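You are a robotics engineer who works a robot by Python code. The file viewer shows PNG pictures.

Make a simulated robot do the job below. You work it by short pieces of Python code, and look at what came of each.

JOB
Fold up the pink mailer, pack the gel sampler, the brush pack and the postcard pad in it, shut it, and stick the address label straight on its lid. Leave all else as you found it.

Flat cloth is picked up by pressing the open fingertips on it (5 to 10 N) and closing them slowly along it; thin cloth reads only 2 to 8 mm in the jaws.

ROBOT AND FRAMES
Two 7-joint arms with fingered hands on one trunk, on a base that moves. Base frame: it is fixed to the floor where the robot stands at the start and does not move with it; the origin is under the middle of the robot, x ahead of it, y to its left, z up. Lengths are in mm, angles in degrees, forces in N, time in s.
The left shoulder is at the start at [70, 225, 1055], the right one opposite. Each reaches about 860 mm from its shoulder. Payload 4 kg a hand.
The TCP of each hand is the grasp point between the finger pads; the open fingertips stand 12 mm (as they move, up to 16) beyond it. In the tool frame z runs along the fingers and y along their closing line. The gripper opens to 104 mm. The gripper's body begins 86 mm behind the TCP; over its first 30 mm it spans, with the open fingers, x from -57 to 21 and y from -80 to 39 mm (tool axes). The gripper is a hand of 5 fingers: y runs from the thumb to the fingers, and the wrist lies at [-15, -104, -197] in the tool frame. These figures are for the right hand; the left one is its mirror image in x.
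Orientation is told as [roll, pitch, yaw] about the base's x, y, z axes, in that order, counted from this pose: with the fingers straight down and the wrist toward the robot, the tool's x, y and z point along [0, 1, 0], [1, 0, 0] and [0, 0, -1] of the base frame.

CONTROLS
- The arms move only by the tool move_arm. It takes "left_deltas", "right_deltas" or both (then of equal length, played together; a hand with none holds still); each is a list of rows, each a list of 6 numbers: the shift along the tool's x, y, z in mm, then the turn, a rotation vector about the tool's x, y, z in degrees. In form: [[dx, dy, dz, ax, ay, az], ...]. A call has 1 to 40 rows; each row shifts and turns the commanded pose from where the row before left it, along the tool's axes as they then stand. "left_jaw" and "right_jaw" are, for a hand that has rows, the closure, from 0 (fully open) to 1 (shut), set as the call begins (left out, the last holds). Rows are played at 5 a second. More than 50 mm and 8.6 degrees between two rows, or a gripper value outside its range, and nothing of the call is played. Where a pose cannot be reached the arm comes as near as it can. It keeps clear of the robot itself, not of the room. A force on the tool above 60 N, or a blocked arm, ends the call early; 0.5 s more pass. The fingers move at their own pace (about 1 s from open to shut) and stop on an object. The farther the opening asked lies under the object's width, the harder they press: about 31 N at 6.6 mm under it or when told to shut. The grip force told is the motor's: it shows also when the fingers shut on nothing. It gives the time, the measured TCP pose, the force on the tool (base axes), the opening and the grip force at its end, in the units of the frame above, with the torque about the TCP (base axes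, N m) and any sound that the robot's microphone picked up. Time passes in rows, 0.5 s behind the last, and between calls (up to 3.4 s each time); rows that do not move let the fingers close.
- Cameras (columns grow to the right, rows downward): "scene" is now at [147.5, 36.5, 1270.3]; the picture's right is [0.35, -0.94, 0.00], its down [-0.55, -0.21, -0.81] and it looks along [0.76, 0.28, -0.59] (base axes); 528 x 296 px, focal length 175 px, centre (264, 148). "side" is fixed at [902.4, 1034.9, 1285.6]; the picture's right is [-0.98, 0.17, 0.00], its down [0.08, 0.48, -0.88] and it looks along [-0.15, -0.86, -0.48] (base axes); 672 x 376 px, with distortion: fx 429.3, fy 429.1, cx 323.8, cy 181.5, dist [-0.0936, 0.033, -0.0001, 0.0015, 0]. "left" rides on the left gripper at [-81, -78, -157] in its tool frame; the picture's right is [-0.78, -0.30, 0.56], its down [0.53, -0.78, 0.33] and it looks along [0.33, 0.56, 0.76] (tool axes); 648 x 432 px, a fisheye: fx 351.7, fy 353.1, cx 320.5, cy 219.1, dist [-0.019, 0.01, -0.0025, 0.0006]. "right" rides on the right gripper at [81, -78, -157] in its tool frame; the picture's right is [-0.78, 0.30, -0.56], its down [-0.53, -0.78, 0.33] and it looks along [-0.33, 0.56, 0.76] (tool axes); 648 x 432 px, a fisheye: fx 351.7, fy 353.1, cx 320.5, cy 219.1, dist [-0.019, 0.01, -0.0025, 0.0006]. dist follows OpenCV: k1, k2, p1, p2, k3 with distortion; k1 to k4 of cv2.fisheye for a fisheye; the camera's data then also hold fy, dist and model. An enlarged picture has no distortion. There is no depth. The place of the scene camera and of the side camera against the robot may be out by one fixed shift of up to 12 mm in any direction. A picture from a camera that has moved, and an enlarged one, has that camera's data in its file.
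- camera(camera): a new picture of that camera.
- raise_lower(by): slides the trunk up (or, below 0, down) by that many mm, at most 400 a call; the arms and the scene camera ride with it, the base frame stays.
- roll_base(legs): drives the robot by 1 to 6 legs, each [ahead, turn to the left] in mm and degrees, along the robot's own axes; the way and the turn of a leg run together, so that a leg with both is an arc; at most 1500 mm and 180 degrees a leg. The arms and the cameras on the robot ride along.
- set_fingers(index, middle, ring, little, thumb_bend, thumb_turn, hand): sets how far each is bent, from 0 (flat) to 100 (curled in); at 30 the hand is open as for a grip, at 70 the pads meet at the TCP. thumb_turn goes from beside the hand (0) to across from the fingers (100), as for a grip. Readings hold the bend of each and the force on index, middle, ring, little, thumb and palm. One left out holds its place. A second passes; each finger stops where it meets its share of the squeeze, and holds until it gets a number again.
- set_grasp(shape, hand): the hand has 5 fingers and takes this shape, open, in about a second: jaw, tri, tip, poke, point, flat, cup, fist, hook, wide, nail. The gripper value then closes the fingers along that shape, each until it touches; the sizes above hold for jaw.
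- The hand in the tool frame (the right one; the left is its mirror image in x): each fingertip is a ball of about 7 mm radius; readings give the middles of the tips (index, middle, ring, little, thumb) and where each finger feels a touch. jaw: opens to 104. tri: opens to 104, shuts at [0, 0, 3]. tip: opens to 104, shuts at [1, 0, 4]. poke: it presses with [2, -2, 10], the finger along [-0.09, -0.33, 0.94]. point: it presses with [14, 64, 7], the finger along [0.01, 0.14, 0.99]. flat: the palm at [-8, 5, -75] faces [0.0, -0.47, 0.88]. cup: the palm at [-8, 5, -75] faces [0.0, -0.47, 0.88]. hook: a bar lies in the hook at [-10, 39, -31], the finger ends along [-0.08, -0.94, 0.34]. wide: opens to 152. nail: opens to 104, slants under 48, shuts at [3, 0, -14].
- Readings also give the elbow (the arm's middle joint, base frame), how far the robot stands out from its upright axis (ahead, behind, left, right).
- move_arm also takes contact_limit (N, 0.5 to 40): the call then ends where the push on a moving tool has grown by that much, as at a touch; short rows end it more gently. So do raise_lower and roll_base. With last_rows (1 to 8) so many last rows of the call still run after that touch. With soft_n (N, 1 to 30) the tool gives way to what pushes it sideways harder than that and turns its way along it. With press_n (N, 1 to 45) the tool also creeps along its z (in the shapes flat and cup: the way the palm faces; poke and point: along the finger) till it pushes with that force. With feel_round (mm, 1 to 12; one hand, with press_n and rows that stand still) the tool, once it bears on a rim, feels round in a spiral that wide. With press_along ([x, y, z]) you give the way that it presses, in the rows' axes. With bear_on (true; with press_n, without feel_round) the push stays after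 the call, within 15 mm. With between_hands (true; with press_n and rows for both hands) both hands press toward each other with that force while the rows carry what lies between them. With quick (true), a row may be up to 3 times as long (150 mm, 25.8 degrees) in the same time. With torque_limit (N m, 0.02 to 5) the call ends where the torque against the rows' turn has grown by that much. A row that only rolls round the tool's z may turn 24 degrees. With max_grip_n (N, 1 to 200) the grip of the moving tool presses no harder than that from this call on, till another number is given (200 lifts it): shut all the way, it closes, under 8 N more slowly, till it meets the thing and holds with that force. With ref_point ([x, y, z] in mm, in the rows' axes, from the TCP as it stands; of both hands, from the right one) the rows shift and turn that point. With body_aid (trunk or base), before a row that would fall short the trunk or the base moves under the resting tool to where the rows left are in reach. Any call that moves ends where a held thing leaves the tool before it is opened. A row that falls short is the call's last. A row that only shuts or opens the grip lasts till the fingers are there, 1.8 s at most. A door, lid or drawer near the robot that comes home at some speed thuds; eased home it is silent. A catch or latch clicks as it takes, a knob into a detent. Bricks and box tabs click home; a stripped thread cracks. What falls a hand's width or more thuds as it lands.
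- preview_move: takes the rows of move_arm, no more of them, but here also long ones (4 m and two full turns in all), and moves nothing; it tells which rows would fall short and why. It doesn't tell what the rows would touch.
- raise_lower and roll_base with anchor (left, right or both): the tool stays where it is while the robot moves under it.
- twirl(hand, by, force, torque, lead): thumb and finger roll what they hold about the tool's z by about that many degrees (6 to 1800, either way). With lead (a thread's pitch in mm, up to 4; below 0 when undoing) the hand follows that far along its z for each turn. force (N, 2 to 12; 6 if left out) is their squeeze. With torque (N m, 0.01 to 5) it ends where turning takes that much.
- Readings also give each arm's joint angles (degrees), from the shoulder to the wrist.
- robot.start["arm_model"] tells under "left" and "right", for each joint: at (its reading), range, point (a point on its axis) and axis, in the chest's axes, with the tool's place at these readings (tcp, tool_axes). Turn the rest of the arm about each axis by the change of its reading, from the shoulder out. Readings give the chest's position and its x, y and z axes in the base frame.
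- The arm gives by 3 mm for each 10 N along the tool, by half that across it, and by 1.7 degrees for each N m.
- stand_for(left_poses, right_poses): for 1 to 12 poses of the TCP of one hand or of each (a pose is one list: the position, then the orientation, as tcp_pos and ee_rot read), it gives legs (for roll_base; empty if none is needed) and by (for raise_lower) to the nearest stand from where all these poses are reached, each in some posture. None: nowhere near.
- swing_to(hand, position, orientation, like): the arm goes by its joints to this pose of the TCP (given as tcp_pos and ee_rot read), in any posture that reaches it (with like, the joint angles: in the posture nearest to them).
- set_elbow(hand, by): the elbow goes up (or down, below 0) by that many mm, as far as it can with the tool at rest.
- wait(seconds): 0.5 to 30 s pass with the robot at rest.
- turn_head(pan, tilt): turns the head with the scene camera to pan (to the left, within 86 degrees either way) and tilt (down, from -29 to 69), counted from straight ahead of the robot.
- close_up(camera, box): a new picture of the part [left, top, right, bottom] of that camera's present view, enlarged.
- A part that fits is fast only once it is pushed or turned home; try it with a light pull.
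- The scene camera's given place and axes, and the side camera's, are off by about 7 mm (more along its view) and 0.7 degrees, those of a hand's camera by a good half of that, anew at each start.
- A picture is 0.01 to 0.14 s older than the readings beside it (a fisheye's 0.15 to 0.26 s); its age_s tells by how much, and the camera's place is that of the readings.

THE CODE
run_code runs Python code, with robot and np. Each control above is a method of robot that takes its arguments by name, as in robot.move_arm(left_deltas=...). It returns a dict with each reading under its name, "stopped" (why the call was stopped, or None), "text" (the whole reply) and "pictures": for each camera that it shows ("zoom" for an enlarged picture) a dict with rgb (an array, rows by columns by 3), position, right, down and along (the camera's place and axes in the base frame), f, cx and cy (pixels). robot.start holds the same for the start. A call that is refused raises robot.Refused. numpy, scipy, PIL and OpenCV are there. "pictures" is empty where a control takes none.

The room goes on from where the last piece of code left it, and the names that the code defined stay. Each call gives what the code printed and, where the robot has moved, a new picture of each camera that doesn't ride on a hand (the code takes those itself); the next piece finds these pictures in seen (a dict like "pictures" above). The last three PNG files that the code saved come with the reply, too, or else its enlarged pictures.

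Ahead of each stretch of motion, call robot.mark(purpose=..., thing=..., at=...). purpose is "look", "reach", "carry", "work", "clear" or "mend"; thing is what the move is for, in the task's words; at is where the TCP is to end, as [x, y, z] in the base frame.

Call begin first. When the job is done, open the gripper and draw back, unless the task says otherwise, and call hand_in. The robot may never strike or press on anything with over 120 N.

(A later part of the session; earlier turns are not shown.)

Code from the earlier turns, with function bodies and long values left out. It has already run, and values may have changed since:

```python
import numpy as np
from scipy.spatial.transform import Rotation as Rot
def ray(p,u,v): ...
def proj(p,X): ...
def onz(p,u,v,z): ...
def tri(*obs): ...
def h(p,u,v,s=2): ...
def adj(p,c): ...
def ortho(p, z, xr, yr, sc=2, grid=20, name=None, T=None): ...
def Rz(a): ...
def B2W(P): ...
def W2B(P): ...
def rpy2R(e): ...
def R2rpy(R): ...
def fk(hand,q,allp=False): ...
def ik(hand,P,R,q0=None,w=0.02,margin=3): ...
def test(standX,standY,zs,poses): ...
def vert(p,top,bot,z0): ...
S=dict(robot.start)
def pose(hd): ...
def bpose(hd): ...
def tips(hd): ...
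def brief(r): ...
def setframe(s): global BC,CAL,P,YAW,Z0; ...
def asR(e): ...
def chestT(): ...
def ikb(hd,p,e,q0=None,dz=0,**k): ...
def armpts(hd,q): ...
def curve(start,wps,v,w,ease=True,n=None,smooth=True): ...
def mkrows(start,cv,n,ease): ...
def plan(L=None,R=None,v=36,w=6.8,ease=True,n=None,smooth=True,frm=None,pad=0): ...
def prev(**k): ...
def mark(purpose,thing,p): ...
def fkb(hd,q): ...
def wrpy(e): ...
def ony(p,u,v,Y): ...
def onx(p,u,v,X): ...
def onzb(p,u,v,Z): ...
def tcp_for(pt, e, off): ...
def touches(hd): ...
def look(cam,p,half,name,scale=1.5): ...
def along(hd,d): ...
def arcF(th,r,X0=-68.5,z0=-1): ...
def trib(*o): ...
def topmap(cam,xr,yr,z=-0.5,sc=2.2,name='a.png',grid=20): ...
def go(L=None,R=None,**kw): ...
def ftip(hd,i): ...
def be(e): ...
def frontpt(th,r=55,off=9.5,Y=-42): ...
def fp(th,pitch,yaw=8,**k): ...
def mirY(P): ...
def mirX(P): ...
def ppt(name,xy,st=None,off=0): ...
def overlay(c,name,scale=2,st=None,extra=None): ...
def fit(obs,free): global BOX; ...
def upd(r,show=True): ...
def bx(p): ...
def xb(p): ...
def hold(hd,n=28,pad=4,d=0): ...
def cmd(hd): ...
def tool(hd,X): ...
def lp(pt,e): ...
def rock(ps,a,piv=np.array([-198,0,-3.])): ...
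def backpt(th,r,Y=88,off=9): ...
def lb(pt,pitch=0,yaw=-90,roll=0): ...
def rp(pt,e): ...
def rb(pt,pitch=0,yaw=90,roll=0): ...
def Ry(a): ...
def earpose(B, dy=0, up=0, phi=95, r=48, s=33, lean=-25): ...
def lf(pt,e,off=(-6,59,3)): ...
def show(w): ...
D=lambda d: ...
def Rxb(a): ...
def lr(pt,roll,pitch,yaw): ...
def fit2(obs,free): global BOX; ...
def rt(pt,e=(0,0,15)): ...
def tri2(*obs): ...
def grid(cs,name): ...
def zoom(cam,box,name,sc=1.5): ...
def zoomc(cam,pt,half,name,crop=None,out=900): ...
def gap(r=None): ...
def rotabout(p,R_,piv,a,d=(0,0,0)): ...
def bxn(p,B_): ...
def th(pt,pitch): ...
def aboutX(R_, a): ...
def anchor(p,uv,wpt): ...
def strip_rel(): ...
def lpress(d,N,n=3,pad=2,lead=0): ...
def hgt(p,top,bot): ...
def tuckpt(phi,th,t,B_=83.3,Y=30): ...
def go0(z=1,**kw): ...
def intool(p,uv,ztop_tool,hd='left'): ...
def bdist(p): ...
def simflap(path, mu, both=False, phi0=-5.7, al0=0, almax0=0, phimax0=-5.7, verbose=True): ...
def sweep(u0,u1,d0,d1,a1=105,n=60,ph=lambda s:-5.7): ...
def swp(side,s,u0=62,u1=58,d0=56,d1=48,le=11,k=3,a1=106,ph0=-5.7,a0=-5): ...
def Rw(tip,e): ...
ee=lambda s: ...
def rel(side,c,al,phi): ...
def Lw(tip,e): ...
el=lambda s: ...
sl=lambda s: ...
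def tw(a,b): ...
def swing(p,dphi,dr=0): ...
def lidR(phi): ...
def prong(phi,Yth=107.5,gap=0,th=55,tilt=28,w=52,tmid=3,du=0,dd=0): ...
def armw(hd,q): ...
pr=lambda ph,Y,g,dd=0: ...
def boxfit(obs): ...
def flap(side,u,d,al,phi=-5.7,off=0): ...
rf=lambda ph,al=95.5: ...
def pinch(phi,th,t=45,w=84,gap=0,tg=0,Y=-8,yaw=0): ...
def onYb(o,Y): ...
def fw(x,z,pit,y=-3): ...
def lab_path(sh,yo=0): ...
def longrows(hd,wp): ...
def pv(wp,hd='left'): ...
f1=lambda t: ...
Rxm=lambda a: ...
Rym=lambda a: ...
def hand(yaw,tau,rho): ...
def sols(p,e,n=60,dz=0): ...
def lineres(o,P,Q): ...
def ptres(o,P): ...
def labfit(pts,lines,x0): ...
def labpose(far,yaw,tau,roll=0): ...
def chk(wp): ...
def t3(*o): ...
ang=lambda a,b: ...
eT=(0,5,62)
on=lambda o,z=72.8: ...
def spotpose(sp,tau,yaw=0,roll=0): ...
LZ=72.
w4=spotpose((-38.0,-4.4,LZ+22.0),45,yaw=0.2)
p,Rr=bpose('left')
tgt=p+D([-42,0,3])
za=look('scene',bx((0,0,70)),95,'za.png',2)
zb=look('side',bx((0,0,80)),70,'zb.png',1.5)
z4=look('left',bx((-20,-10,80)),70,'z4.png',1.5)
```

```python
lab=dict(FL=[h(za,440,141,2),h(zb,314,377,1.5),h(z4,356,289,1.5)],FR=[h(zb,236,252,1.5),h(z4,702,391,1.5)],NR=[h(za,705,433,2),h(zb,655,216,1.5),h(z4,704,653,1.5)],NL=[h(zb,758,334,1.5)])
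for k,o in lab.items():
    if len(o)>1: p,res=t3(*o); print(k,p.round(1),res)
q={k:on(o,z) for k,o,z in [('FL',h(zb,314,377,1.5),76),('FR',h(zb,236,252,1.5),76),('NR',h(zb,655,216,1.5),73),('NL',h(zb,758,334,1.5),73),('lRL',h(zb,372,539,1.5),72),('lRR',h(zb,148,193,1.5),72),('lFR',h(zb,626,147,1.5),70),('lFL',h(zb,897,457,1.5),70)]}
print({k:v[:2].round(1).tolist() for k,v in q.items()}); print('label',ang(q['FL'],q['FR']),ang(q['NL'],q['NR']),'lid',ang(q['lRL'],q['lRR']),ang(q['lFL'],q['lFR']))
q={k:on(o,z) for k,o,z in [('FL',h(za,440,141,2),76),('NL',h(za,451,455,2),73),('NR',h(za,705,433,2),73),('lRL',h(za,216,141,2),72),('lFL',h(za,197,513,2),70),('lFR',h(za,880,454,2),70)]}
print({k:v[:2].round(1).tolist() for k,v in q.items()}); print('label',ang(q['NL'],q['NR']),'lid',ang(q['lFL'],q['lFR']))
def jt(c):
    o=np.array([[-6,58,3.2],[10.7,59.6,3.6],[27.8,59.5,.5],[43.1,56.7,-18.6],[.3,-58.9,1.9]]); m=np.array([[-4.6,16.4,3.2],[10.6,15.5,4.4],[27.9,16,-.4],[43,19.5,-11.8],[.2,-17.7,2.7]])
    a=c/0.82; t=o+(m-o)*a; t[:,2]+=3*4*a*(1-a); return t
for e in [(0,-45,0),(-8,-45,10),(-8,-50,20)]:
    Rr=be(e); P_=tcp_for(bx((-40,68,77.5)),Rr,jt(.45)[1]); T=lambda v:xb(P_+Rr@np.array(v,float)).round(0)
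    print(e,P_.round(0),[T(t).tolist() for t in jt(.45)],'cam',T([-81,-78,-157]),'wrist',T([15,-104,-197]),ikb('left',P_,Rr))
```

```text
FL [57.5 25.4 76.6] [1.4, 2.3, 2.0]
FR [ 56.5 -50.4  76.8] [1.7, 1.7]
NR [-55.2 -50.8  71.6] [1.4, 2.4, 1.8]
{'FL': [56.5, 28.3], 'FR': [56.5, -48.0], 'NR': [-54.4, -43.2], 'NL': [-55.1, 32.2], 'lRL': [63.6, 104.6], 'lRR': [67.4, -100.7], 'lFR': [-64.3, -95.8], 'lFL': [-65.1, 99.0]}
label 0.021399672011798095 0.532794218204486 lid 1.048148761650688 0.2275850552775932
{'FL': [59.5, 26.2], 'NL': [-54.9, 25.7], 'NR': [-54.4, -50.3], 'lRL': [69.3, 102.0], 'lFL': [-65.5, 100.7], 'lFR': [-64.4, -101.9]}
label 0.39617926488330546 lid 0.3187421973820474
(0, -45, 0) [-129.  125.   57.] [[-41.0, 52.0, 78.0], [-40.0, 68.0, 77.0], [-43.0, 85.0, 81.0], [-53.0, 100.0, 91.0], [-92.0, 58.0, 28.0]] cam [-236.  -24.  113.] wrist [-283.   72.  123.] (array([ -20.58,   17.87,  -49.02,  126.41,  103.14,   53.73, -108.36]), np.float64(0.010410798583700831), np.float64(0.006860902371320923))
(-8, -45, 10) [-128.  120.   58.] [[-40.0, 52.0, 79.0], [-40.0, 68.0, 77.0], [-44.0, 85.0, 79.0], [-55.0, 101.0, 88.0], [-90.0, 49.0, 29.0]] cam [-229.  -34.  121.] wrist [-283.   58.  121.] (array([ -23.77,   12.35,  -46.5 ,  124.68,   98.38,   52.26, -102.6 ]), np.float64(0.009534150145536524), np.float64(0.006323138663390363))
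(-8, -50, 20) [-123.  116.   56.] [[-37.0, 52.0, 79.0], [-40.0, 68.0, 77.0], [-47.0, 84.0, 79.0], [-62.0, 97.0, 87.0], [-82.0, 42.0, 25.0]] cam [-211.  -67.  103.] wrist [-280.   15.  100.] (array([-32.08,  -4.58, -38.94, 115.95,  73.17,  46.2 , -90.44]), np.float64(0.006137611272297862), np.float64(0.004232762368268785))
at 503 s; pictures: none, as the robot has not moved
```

```python
print([j['range'] for j in robot.start['arm_model']['left']['joints']] if 'joints' in robot.start['arm_model']['left'] else robot.start['arm_model']['left'].keys())
eH=(-12,-45,12); RH=be(eH); PH=tcp_for(bx((-38,70,78.5)),RH,jt(.45)[1])
p,Rr=bpose('left')
from scipy.spatial.transform import Slerp
sl=Slerp([0,1],Rot.from_matrix([Rr,RH]))
wpL=[(bx((-84,36,98)),sl(0.5).as_matrix()),(PH+D([-3,-2,16]),sl(0.95).as_matrix()),(PH+[0,0,2],RH)]
d=plan(L=wpL,n=10); print(len(d['left_deltas']),robot.preview_move(**d)['text'].split('\n')[0])
P_,R_=p.copy(),Rr.copy()
for i,row in enumerate(d['left_deltas']):
    P_=P_+R_@np.array(row[:3]); R_=R_@Rot.from_rotvec(np.radians(row[3:])).as_matrix()
    c=max(.45,.82-.2*(i+1)); print(i,[xb(P_+R_@t).round(0).tolist() for t in jt(c)])
print(ikb('left',PH,RH))
```

```text
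dict_keys(['at', 'range', 'point', 'axis', 'slides', 'tcp', 'tool_axes'])
10 every row is in reach
0 [[-63.0, 21.0, 122.0], [-61.0, 32.0, 110.0], [-64.0, 46.0, 100.0], [-73.0, 63.0, 95.0], [-91.0, -6.0, 83.0]]
1 [[-59.0, 30.0, 127.0], [-57.0, 42.0, 116.0], [-60.0, 57.0, 107.0], [-71.0, 74.0, 102.0], [-97.0, -4.0, 76.0]]
2 [[-60.0, 35.0, 126.0], [-58.0, 47.0, 116.0], [-61.0, 63.0, 108.0], [-72.0, 80.0, 105.0], [-99.0, 5.0, 74.0]]
3 [[-59.0, 39.0, 124.0], [-58.0, 53.0, 116.0], [-61.0, 69.0, 108.0], [-73.0, 86.0, 108.0], [-100.0, 13.0, 72.0]]
4 [[-58.0, 43.0, 122.0], [-58.0, 57.0, 115.0], [-61.0, 74.0, 109.0], [-72.0, 91.0, 110.0], [-101.0, 21.0, 69.0]]
5 [[-56.0, 47.0, 119.0], [-55.0, 61.0, 112.0], [-59.0, 78.0, 108.0], [-70.0, 95.0, 111.0], [-100.0, 29.0, 66.0]]
6 [[-51.0, 49.0, 114.0], [-51.0, 64.0, 108.0], [-54.0, 81.0, 105.0], [-66.0, 98.0, 110.0], [-98.0, 35.0, 61.0]]
7 [[-46.0, 51.0, 107.0], [-46.0, 66.0, 102.0], [-50.0, 84.0, 101.0], [-61.0, 100.0, 107.0], [-94.0, 41.0, 55.0]]
8 [[-42.0, 53.0, 98.0], [-42.0, 68.0, 95.0], [-45.0, 86.0, 95.0], [-57.0, 102.0, 102.0], [-91.0, 46.0, 47.0]]
9 [[-38.0, 54.0, 83.0], [-38.0, 70.0, 81.0], [-42.0, 87.0, 81.0], [-53.0, 103.0, 89.0], [-88.0, 49.0, 33.0]]
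(array([-23.  ,  14.3 , -46.53, 125.2 ,  99.59,  51.9 , -99.26]), np.float64(0.009397140463643613), np.float64(0.006239316700809566))
at 503 s; pictures: scene, side
```

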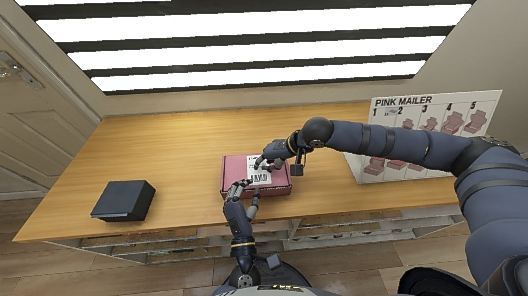

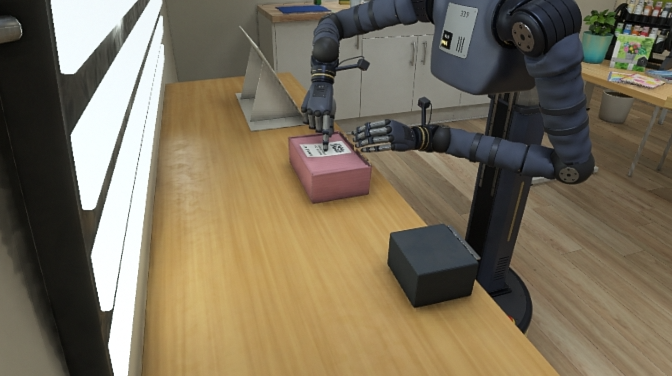

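```python
mark('reach','pink mailer',PH)
wpL=[(bx((-86,36,94)),sl(0.5).as_matrix()),(PH+D([-3,-2,14]),sl(0.93).as_matrix()),(PH+[0,0,3],RH)]
r=go(L=wpL,n=11,left_jaw=0.45,max_grip_n=30)
print(xb(tips('left')).round(1))
r=hold('left',9,pad=4)
print(xb(tips('left')).round(1),S.get('left_touch'))
za=look('scene',bx((0,0,70)),110,'za.png',2)
zb=look('side',bx((-20,20,70)),100,'zb.png',1.5)
```

```text
t 506.0 stopped: None {}
  L [-125.   121.1   62.2] [-11.7 -44.7  12. ] F [ 0.3 -0.3 -0.6] w 56.2 ff [0.0, 0.0, 0.0, 0.1, 0.1, 0.0] q [ -24   13  -45  126  100   50 -101]
  R [-75.2  -0.   79.3] [-0.2  3.  62.1] F [-2.4 -3.5 13.4] w 0.0 ff [14.3, 0.1, 0.0, 0.1, 0.0, 0.0] q [ 64  45 -82 119  63 -56  12]
  >> ["left joints allow a turn about the tool's z of: [80.0, -40.0]"]
[[-38.3  52.4  85.3]
 [-38.8  70.5  82.9]
 [-43.2  86.6  83. ]
 [-51.  103.1  91.2]
 [-89.3  48.5  33.9]]
t 507.5 stopped: None {}
  L [-126.6  121.7   52.7] [-11.8 -45.7  11.9] F [-1.6 -0.5  6.4] w 58.8 ff [0.0, 6.0, 0.4, 0.0, 0.0, 0.1] q [-24  14 -45 124  97  50 -97]
  R [-75.4  -0.1  79.2] [-0.1  3.  62. ] F [-1.6 -2.7 14.3] w 0.0 ff [13.6, 0.0, 0.0, 0.1, 0.0, 0.0] q [ 64  45 -82 119  63 -56  12]
  >> ["left joints allow a turn about the tool's z of: [80.0, -40.0]"]
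[[-40.2  52.7  76.3]
 [-39.2  70.   75.7]
 [-43.   87.2  75.7]
 [-52.9 103.6  82. ]
 [-90.3  49.1  24. ]] [None, [15.4, 37.5, 11.9], [27.6, 32.4, 5.6], None, None]
za.png (296, 528, 3) 802.2
zb.png (378, 672, 3) 1977.9
at 508 s; pictures: scene, side, za.png, zb.png
```

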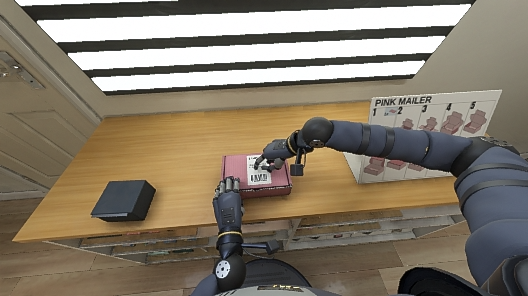

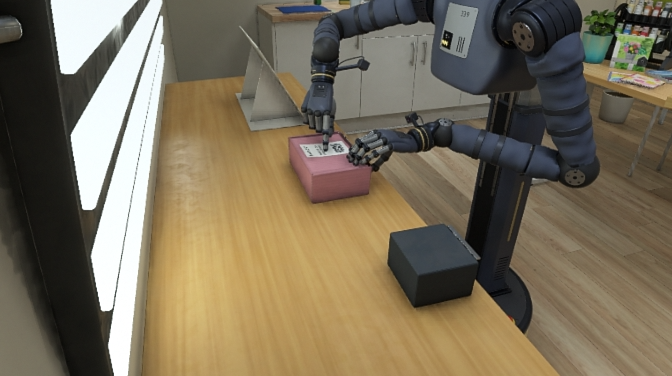

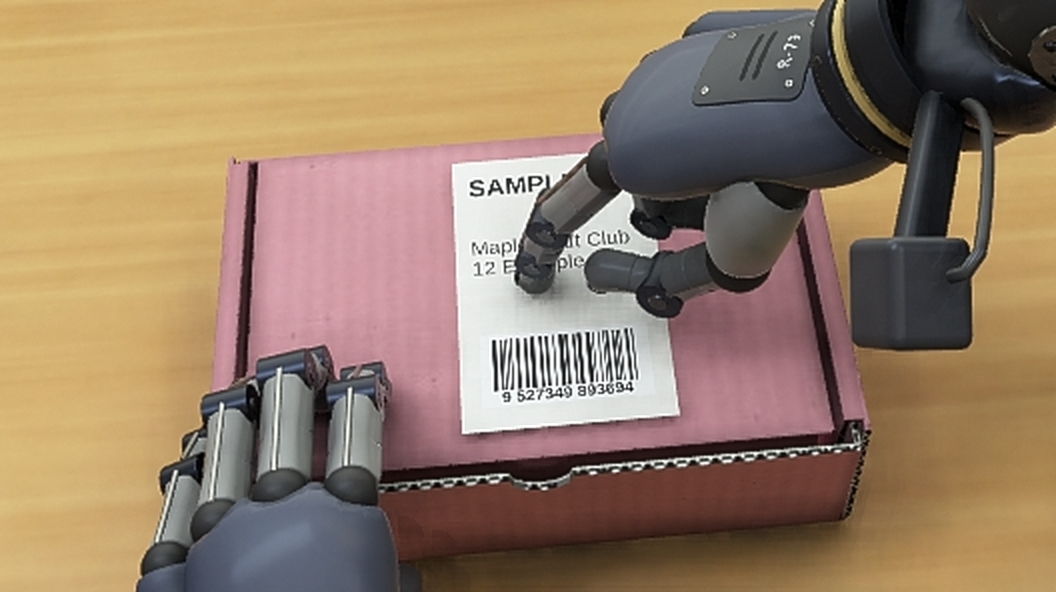

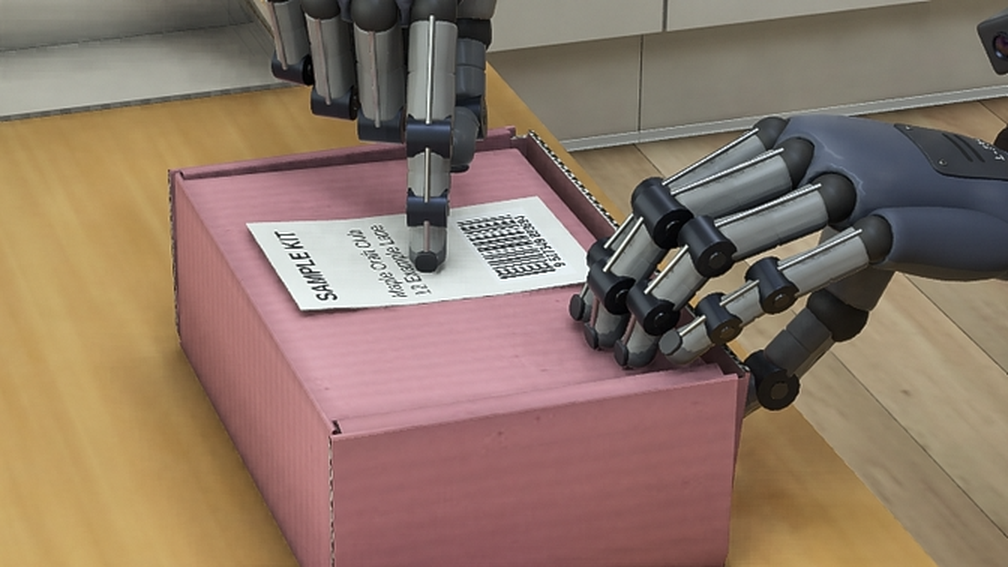

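```python
pw0,_=bpose('right'); RT=be(eT); OFF=np.zeros(2)
def wipe(pts,step=11,N=10,bear=True):
    global OFF
    rows=[]; cur=OFF.copy()
    for t in pts:
        t=np.array(t,float); n=max(1,int(round(np.linalg.norm(t-cur)/step)))
        dv=RT.T@D(np.r_[(t-cur)/n,0]); rows+=[np.r_[dv,0,0,0].round(3).tolist()]*n; cur=t
    r=robot.move_arm(right_deltas=rows,press_n=N,bear_on=bear,press_along=(RT.T@[0,0,-1.]).round(4).tolist()); upd(r); OFF=cur
    print(len(rows),'rows; tip',xb(tips('right'))[0].round(1)); return r
mark('work','address label',pw0+D([-46,15,0]))
r=wipe([(47,-9),(47,15),(-46,15)])
za=look('scene',bx((0,0,70)),110,'za.png',2)
zb=look('side',bx((0,0,72)),70,'zb.png',1.5)
```

```text
t 510.8 stopped: None {}
  L [-124.2  122.    53.7] [-11.6 -45.8  11.9] F [ 2.8 -0.6  9.1] w 57.5 ff [0.0, 9.0, 0.0, 0.0, 0.1, 0.1] q [-24  14 -45 124  97  50 -97]
  R [-119.5   15.8   77.8] [-0.2  3.7 61.6] F [1.6 0.8 8.9] w 0.0 ff [9.4, 0.0, 0.1, 0.1, 0.1, 0.0] q [ 62  44 -82 127  55 -61  22]
14 rows; tip [-43.8  13.2  74.5]
za.png (296, 528, 3) 799.7
zb.png (378, 672, 3) 2857.4
at 511 s; pictures: scene, side, za.png, zb.png
```

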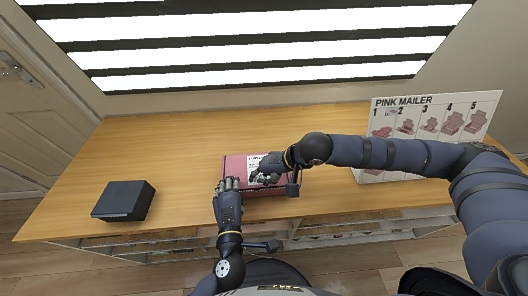

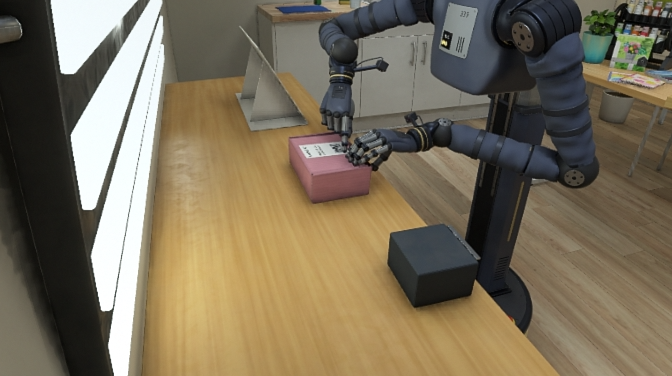

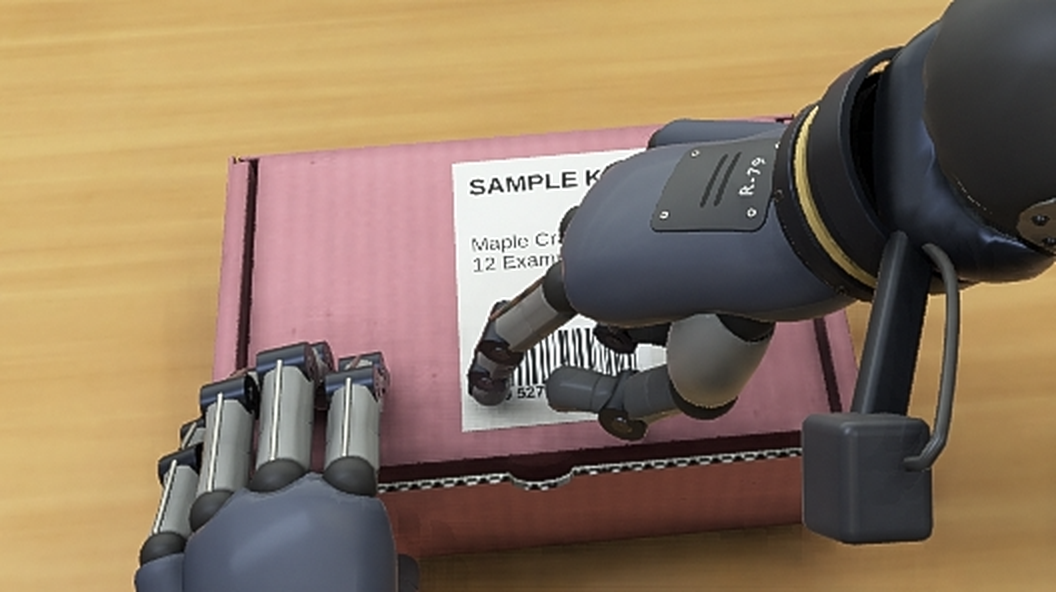

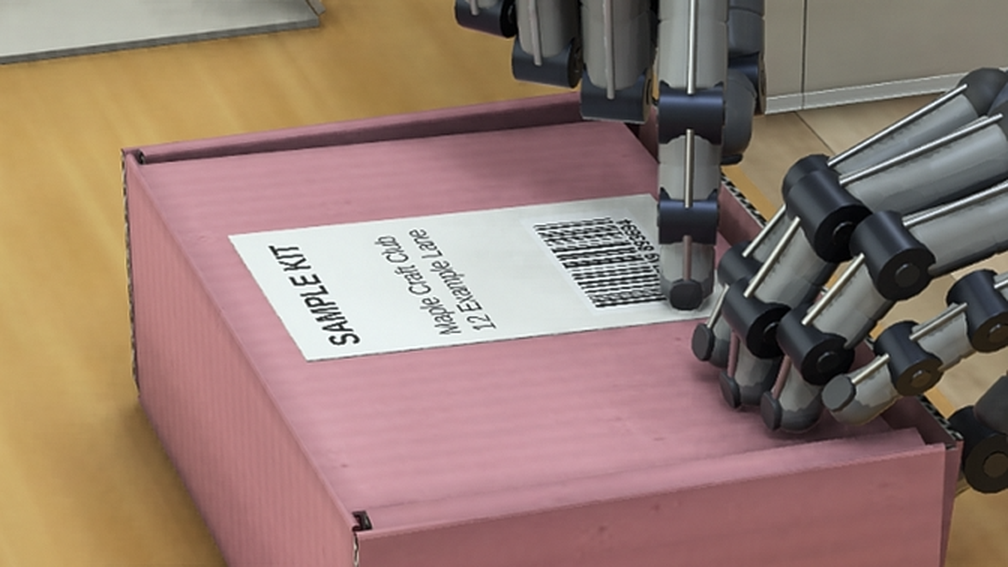

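```python
mark('work','address label',pw0+D([-49,-39,0]))
r=wipe([(-49,-13),(8,-13),(49,-39),(-49,-39)])
za=look('scene',bx((0,0,70)),110,'za.png',2)
zb=look('side',bx((0,0,72)),70,'zb.png',1.5)
zl=look('left',bx((-10,-12,72)),80,'zl.png',1.5)
```

```text
t 515.6 stopped: None {}
  L [-125.6  123.2   55. ] [-11.6 -45.8  12.1] F [-2.4  0.5  9. ] w 57.2 ff [0.0, 8.8, 0.0, 0.0, 0.1, 0.0] q [-24  13 -45 124  97  50 -97]
  R [-121.5  -38.7   79.8] [-0.5  3.5 61.5] F [ 2.2 -0.2  9.7] w 96.0 ff [9.9, 0.1, 0.0, 0.0, 0.0, 0.1] q [ 59  55 -79 130  60 -57  14]
21 rows; tip [-47.2 -45.5  74.2]
za.png (296, 528, 3) 802.2
zb.png (378, 672, 3) 2857.4
zl.png (648, 648, 3) 704.1
at 516 s; pictures: scene, side, za.png, zb.png, zl.png
```

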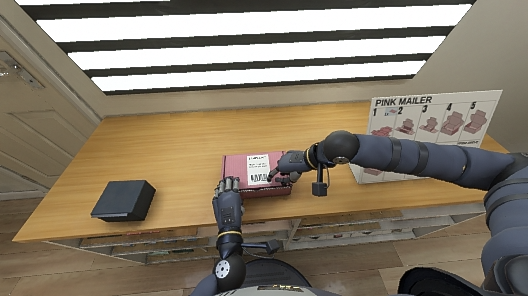

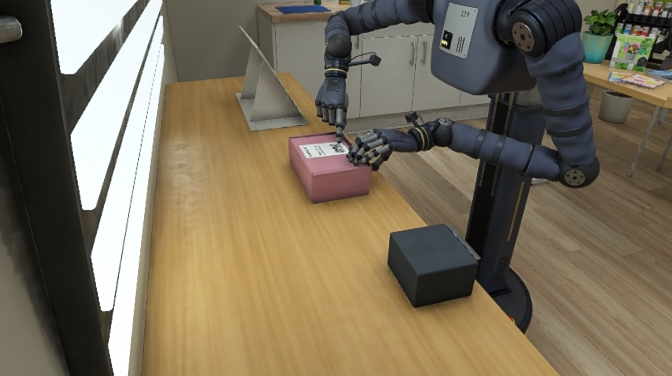

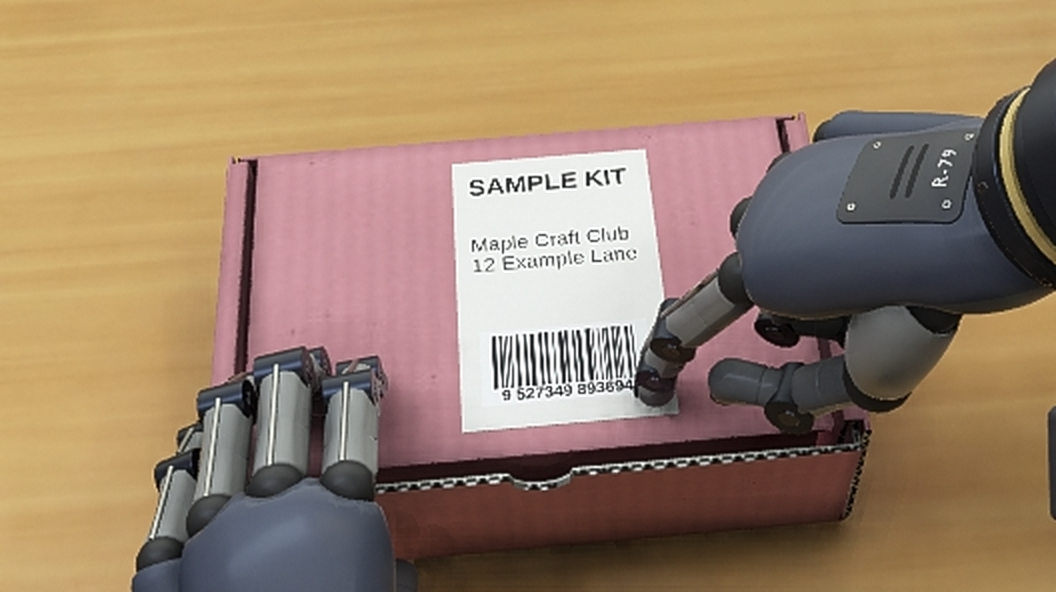

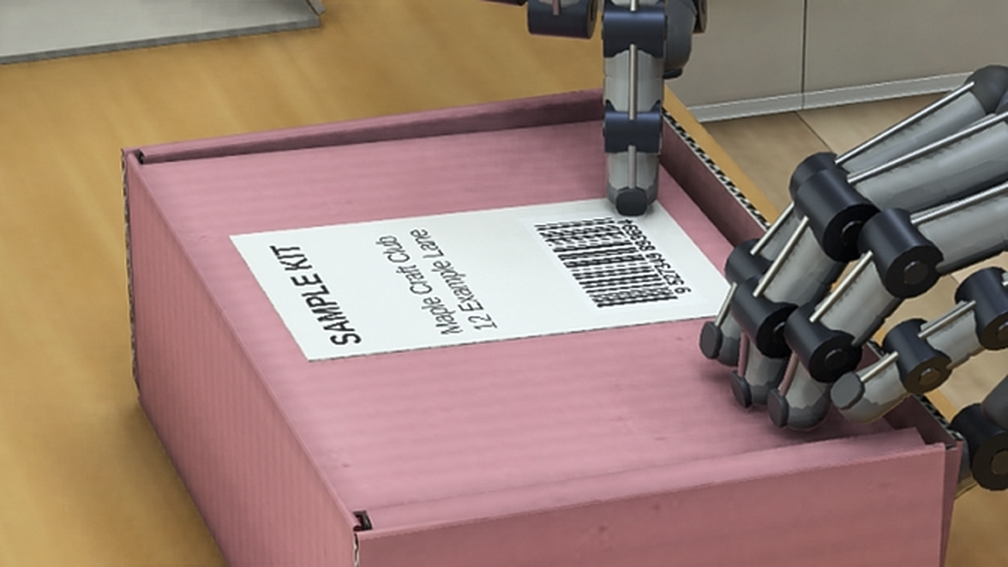

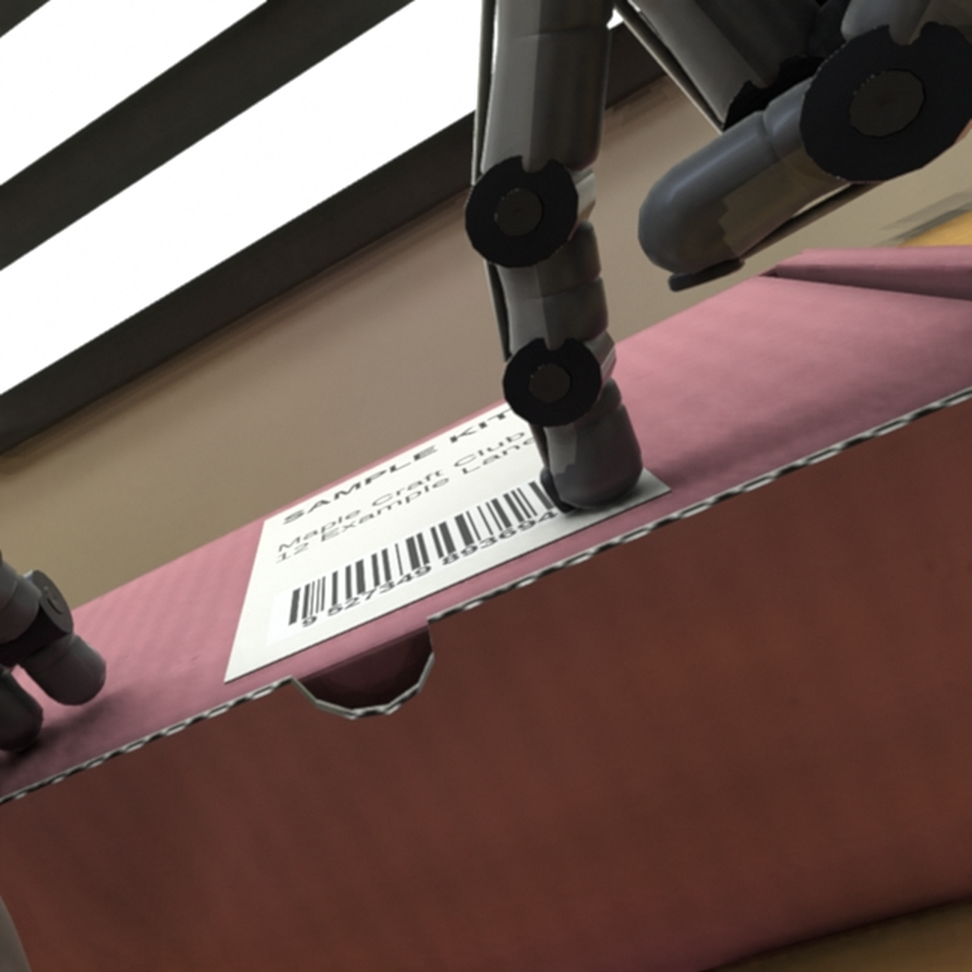

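```python
p,Rr=cmd('right'); tg=(p+[-70,-20,125],Rr)
wp=[(p+[0,0,22],Rr),(p+[-18,-4,70],Rr),tg]
print(ikb('right',*tg), robot.preview_move(**plan(R=wp,frm={'right':(p,Rr)}))['text'].split('\n')[0])
mark('clear','address label',tg[0])
r=go(R=wp,frm={'right':(p,Rr)},n=7)
za=look('scene',bx((0,0,70)),95,'za.png',2)
zb=look('side',bx((0,-10,72)),50,'zb.png',1.5)
zl=look('left',bx((-10,-12,72)),65,'zl.png',1.5)
```

```text
(array([ 79.08,  62.03, -74.86, 141.  ,  86.24, -66.65,  16.31]), np.float64(16.219509793631126), np.float64(5.192978423435412)) right hand would fall short: row 5 (row 5: joint 4 at its end (1 is at the shoulder); short by 21.0 mm and 0.0 degrees; the last pose is in reach with the trunk moved by -100.0 mm; with body_aid the robot looks for a place from which the rows are in reach)
t 518.0 stopped: None {}
  L [-125.8  123.8   53.8] [-11.7 -45.8  12.2] F [-2.6  0.9  8.8] w 57.9 ff [0.1, 8.4, 0.0, 0.0, 0.0, 0.1] q [-24  13 -45 124  97  50 -97]
  R [-175.6  -53.   188. ] [-0.2  5.3 62. ] F [0.  1.  0.2] w 0.0 ff [0.0, 0.0, 0.0, 0.0, 0.0, 0.0] q [ 71  60 -69 144  77 -70  20]
  >> ['right hand out of reach, approached as far as the arm can: row 6 (row 6: joint 4 at its end (1 is at the shoulder); short by 5.0 mm and 0.0 degrees)', "right joints allow a turn about the tool's z of: [0.0, -220.0]"]
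za.png (296, 528, 3) 927.2
zb.png (378, 672, 3) 4034.3
zl.png (648, 648, 3) 909.4
at 518 s; pictures: scene, side, za.png, zb.png, zl.png
```

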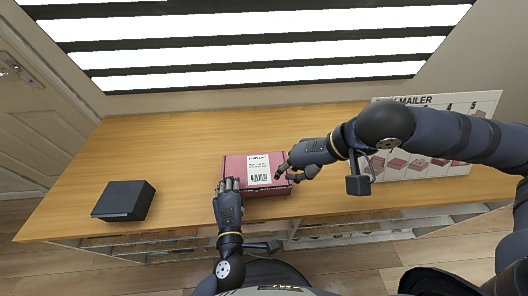

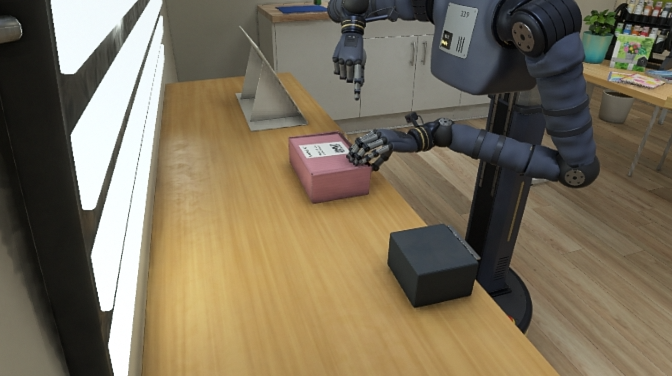

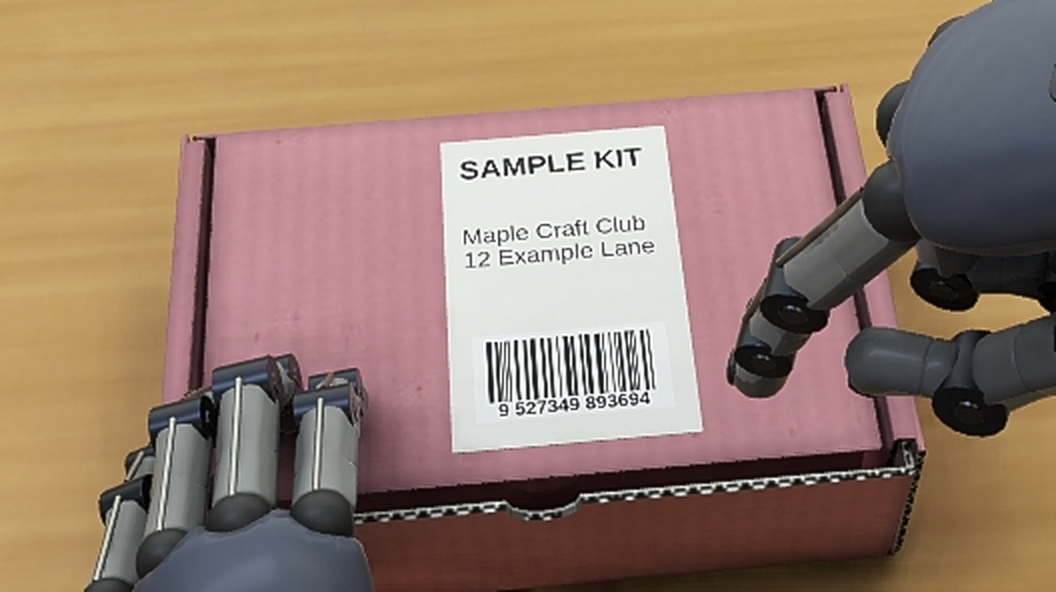

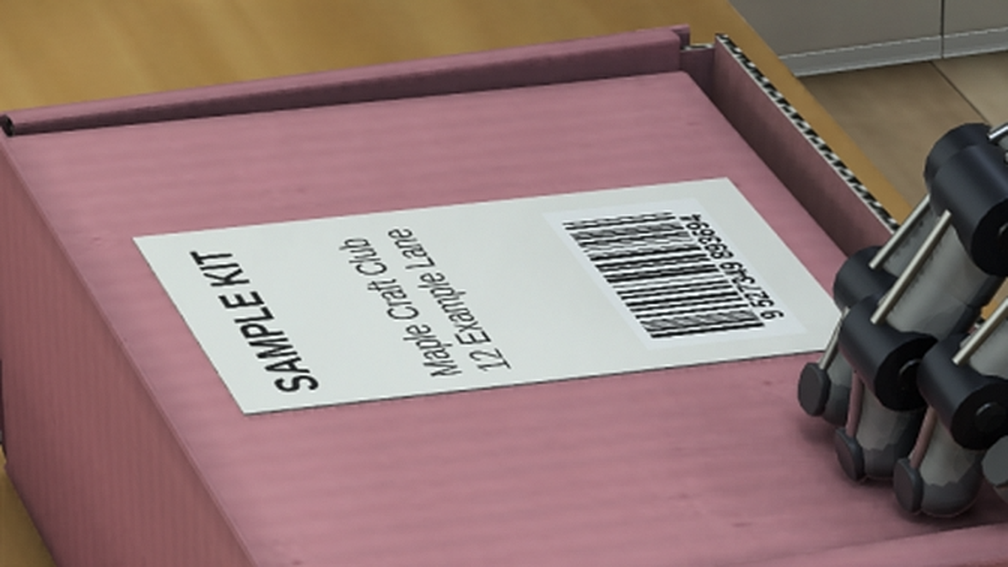

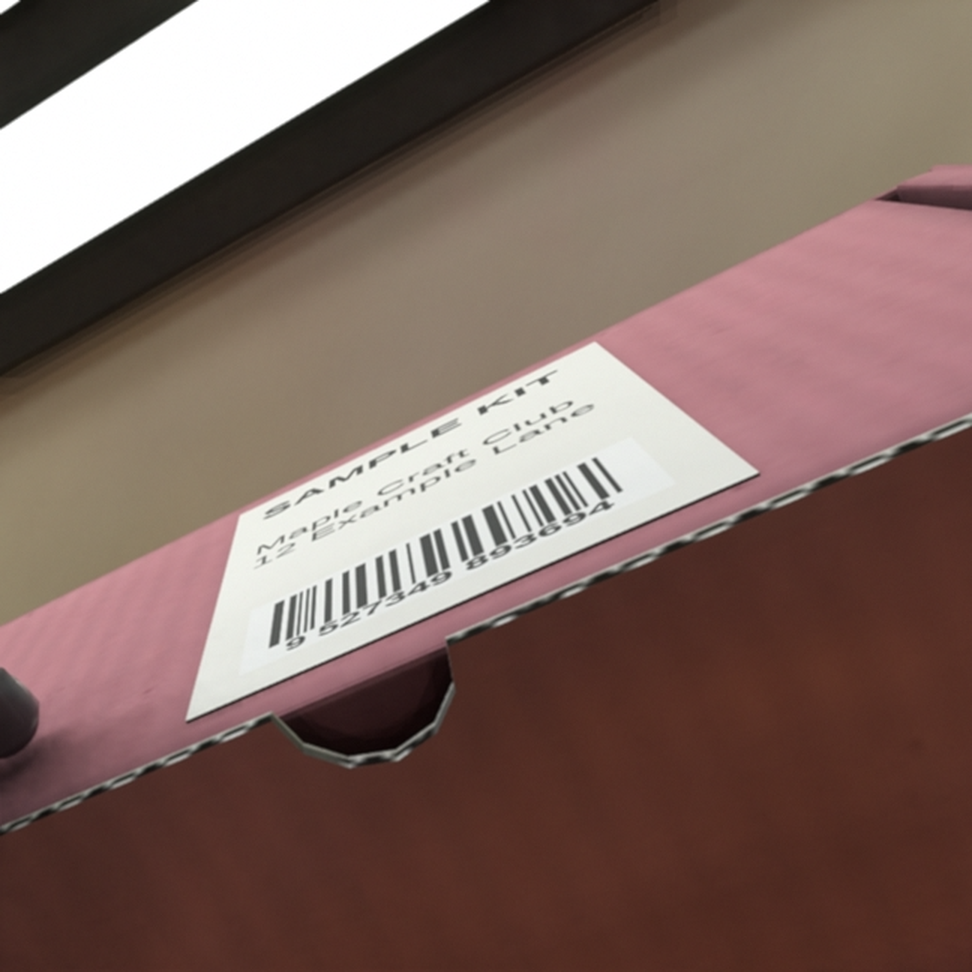

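```python
p,Rr=cmd('left')
for dv in ([-45,45,110],[-40,70,100],[-30,60,120]):
    wpL=[(p+[-2,0,24],Rr),(p+[dv[0]*0.4,dv[1]*0.35,dv[2]*0.6],Rr),(p+dv,Rr)]
    print(dv,ikb('left',*wpL[-1]),robot.preview_move(**plan(L=wpL,frm={'left':(p,Rr)},n=7))['text'].split('\n')[0][:200])
print(xb(tips('right')).round(0))
```

```text
[-45, 45, 110] (array([ -21.06,   25.07,  -58.38,  141.  ,   94.71,   67.85, -103.73]), np.float64(17.450735962197218), np.float64(5.261519164186656)) left hand would fall short: row 4, 5, 6, 7 (row 4: the arm would meet the robot's body; short by 8.0 mm and 0.0 degrees; the last pose is in reach with the trunk moved by 50.0 mm; with body_aid the ro
[-40, 70, 100] (array([-19.18,  33.25, -57.29, 141.  ,  96.94,  69.79, -96.59]), np.float64(18.723953641602634), np.float64(5.586591727540464)) left hand would fall short: row 4, 5, 6, 7 (row 4: the arm would meet the robot's body; short by 4.0 mm and 0.0 degrees; the last pose is in reach with the trunk moved by 50.0 mm; with body_aid the ro
[-30, 60, 120] (array([ -13.15,   29.46,  -60.88,  141.  ,   98.65,   73.73, -102.16]), np.float64(23.6282254944393), np.float64(7.011989063054947)) left hand would fall short: row 4, 5, 6, 7 (row 4: the arm would meet the robot's body; short by 14.0 mm and 0.0 degrees; the last pose is in reach with the trunk moved by 100.0 mm; with body_aid the 
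[[-101.  -59.  182.]
 [-109. -127.  245.]
 [ -97. -135.  251.]
 [ -87. -141.  257.]
 [-117.  -82.  212.]]
at 518 s; pictures: scene, side
```

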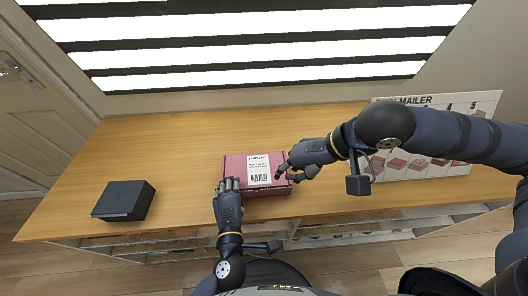

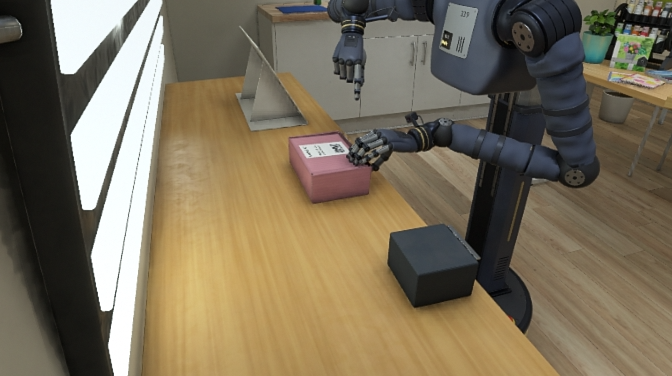

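```python
p,Rr=cmd('left'); wpL=[(p+[-1,0,20],Rr),(p+[-8,6,42],Rr)]
t=robot.preview_move(**plan(L=wpL,frm={'left':(p,Rr)},n=3))['text'].split('\n')[0]; print(t)
assert 'every row' in t
mark('clear','pink mailer',wpL[-1][0])
r=go(L=wpL,frm={'left':(p,Rr)},n=3,left_jaw=0.0)
print(xb(tips('left')).round(0))
za=look('scene',bx((0,0,70)),120,'za.png',2)
zb=look('side',bx((-30,20,60)),110,'zb.png',1.5)
```

```text
every row is in reach
t 519.7 stopped: None {}
  L [-132.8  128.1   91.1] [-11.7 -44.7  11.8] F [-0.1  0.1  0.6] w 96.5 ff [0.0, 0.0, 0.1, 0.1, 0.0, 0.1] q [ -26   13  -46  132  103   51 -107]
  R [-173.9  -54.2  187. ] [-0.1  5.3 62. ] F [-0.7  0.2  0.2] w 0.0 ff [0.1, 0.0, 0.1, 0.0, 0.0, 0.0] q [ 71  60 -69 144  77 -70  20]
  >> ["left joints allow a turn about the tool's z of: [70.0, -40.0]"]
[[ -31.   63.  131.]
 [ -31.   80.  128.]
 [ -34.   96.  130.]
 [ -50.  113.  138.]
 [-115.   52.   48.]]
za.png (296, 528, 3) 732.9
zb.png (378, 672, 3) 1808.1
at 521 s; pictures: scene, side, za.png, zb.png
```

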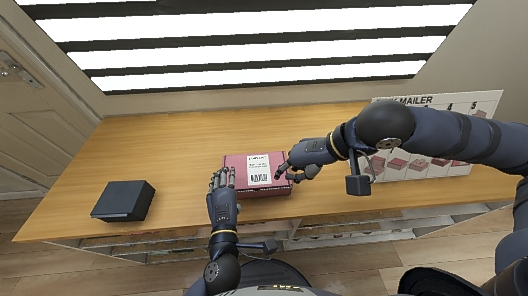

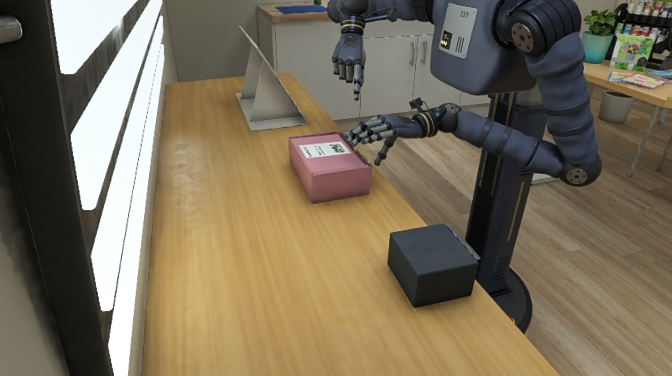

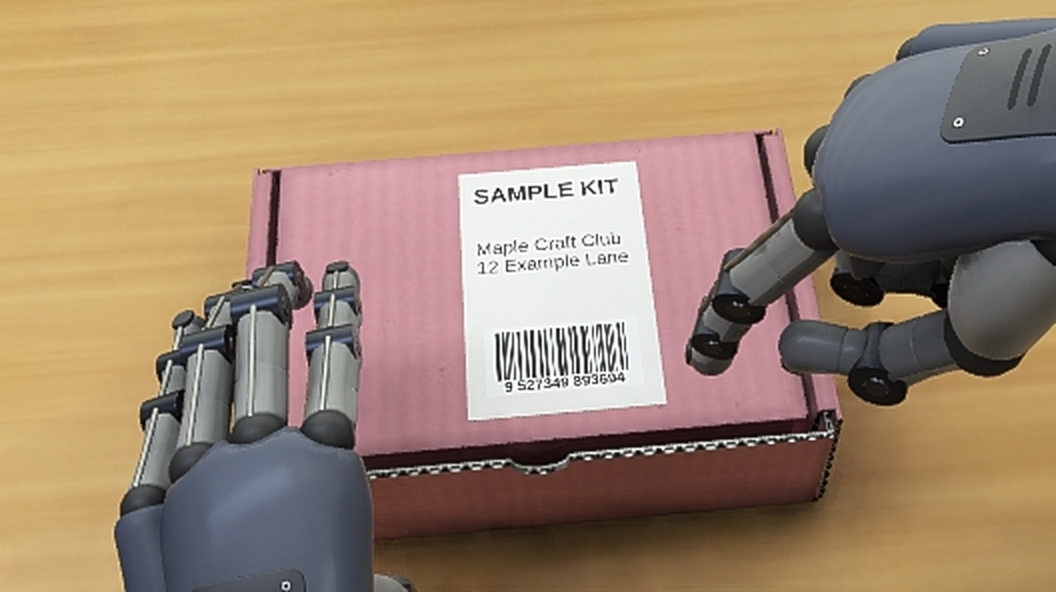

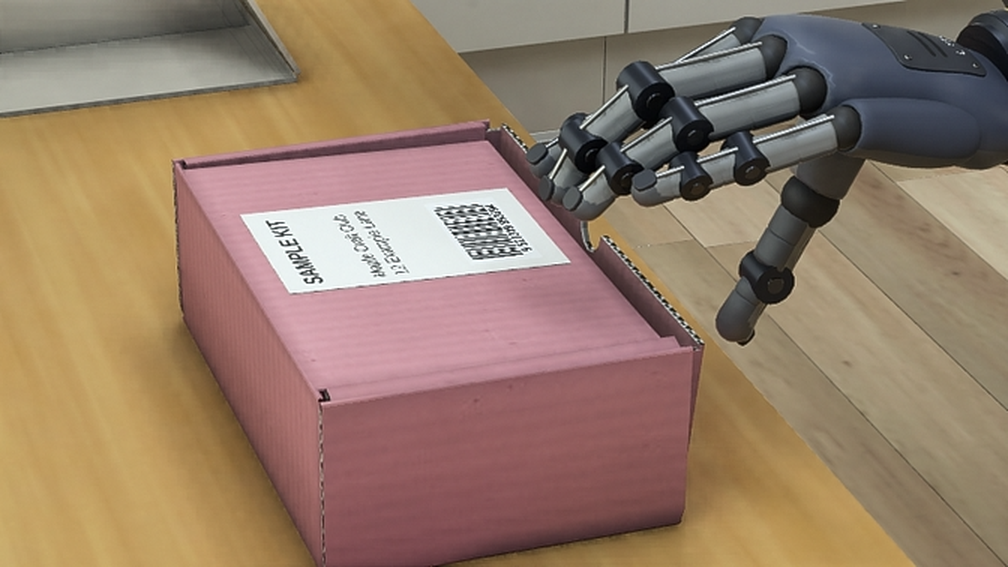

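```python
mark('clear','pink mailer',bpose('left')[0]+[-150,0,0])
r=robot.roll_base(legs=[[-150,0]]); upd(r)
r=robot.set_grasp(shape='jaw',hand='right'); upd(r)
za=look('scene',bx((0,0,50)),110,'za.png',2)
zb=look('side',bx((0,0,45)),95,'zb.png',1.5)
zl=look('left',bx((0,0,50)),130,'zl.png',1.5)
print(xb(tips('left')).round(0),xb(tips('right')).round(0))
```

```text
t 522.5 stopped: None {}
  L [-284.8  127.7   92.2] [-11.7 -44.7  11.8] F [-0.8  0.1 -0.6] w 96.6 ff [0.1, 0.0, 0.1, 0.1, 0.1, 0.1] q [ -26   13  -46  132  103   51 -107]
  R [-325.1  -54.3  188.3] [-0.2  5.3 61.9] F [0.6 0.5 0.8] w 0.0 ff [0.0, 0.0, 0.1, 0.1, 0.0, 0.0] q [ 71  60 -69 144  77 -70  20]
t 523.5 stopped: None {}
  L [-282.8  128.8   90.9] [-11.7 -44.7  11.6] F [-0.2  0.3  0.8] w 96.6 ff [0.1, 0.0, 0.0, 0.1, 0.1, 0.0] q [ -26   13  -46  132  103   51 -107]
  R [-325.3  -52.6  187.3] [-0.1  5.4 61.9] F [0.4 0.5 0.5] w 96.1 ff [0.0, 0.0, 0.0, 0.0, 0.0, 0.0] q [ 71  60 -69 144  77 -70  20]
za.png (296, 528, 3) 942.4
zb.png (378, 672, 3) 2129.0
zl.png (648, 648, 3) 789.5
[[-181.   64.  131.]
 [-181.   81.  128.]
 [-183.   97.  129.]
 [-200.  114.  137.]
 [-265.   53.   48.]] [[-245.  -65.  179.]
 [-234.  -80.  177.]
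 [-217.  -86.  180.]
 [-207.  -99.  197.]
 [-294. -166.  190.]]
at 525 s; pictures: scene, side, za.png, zb.png, zl.png
```

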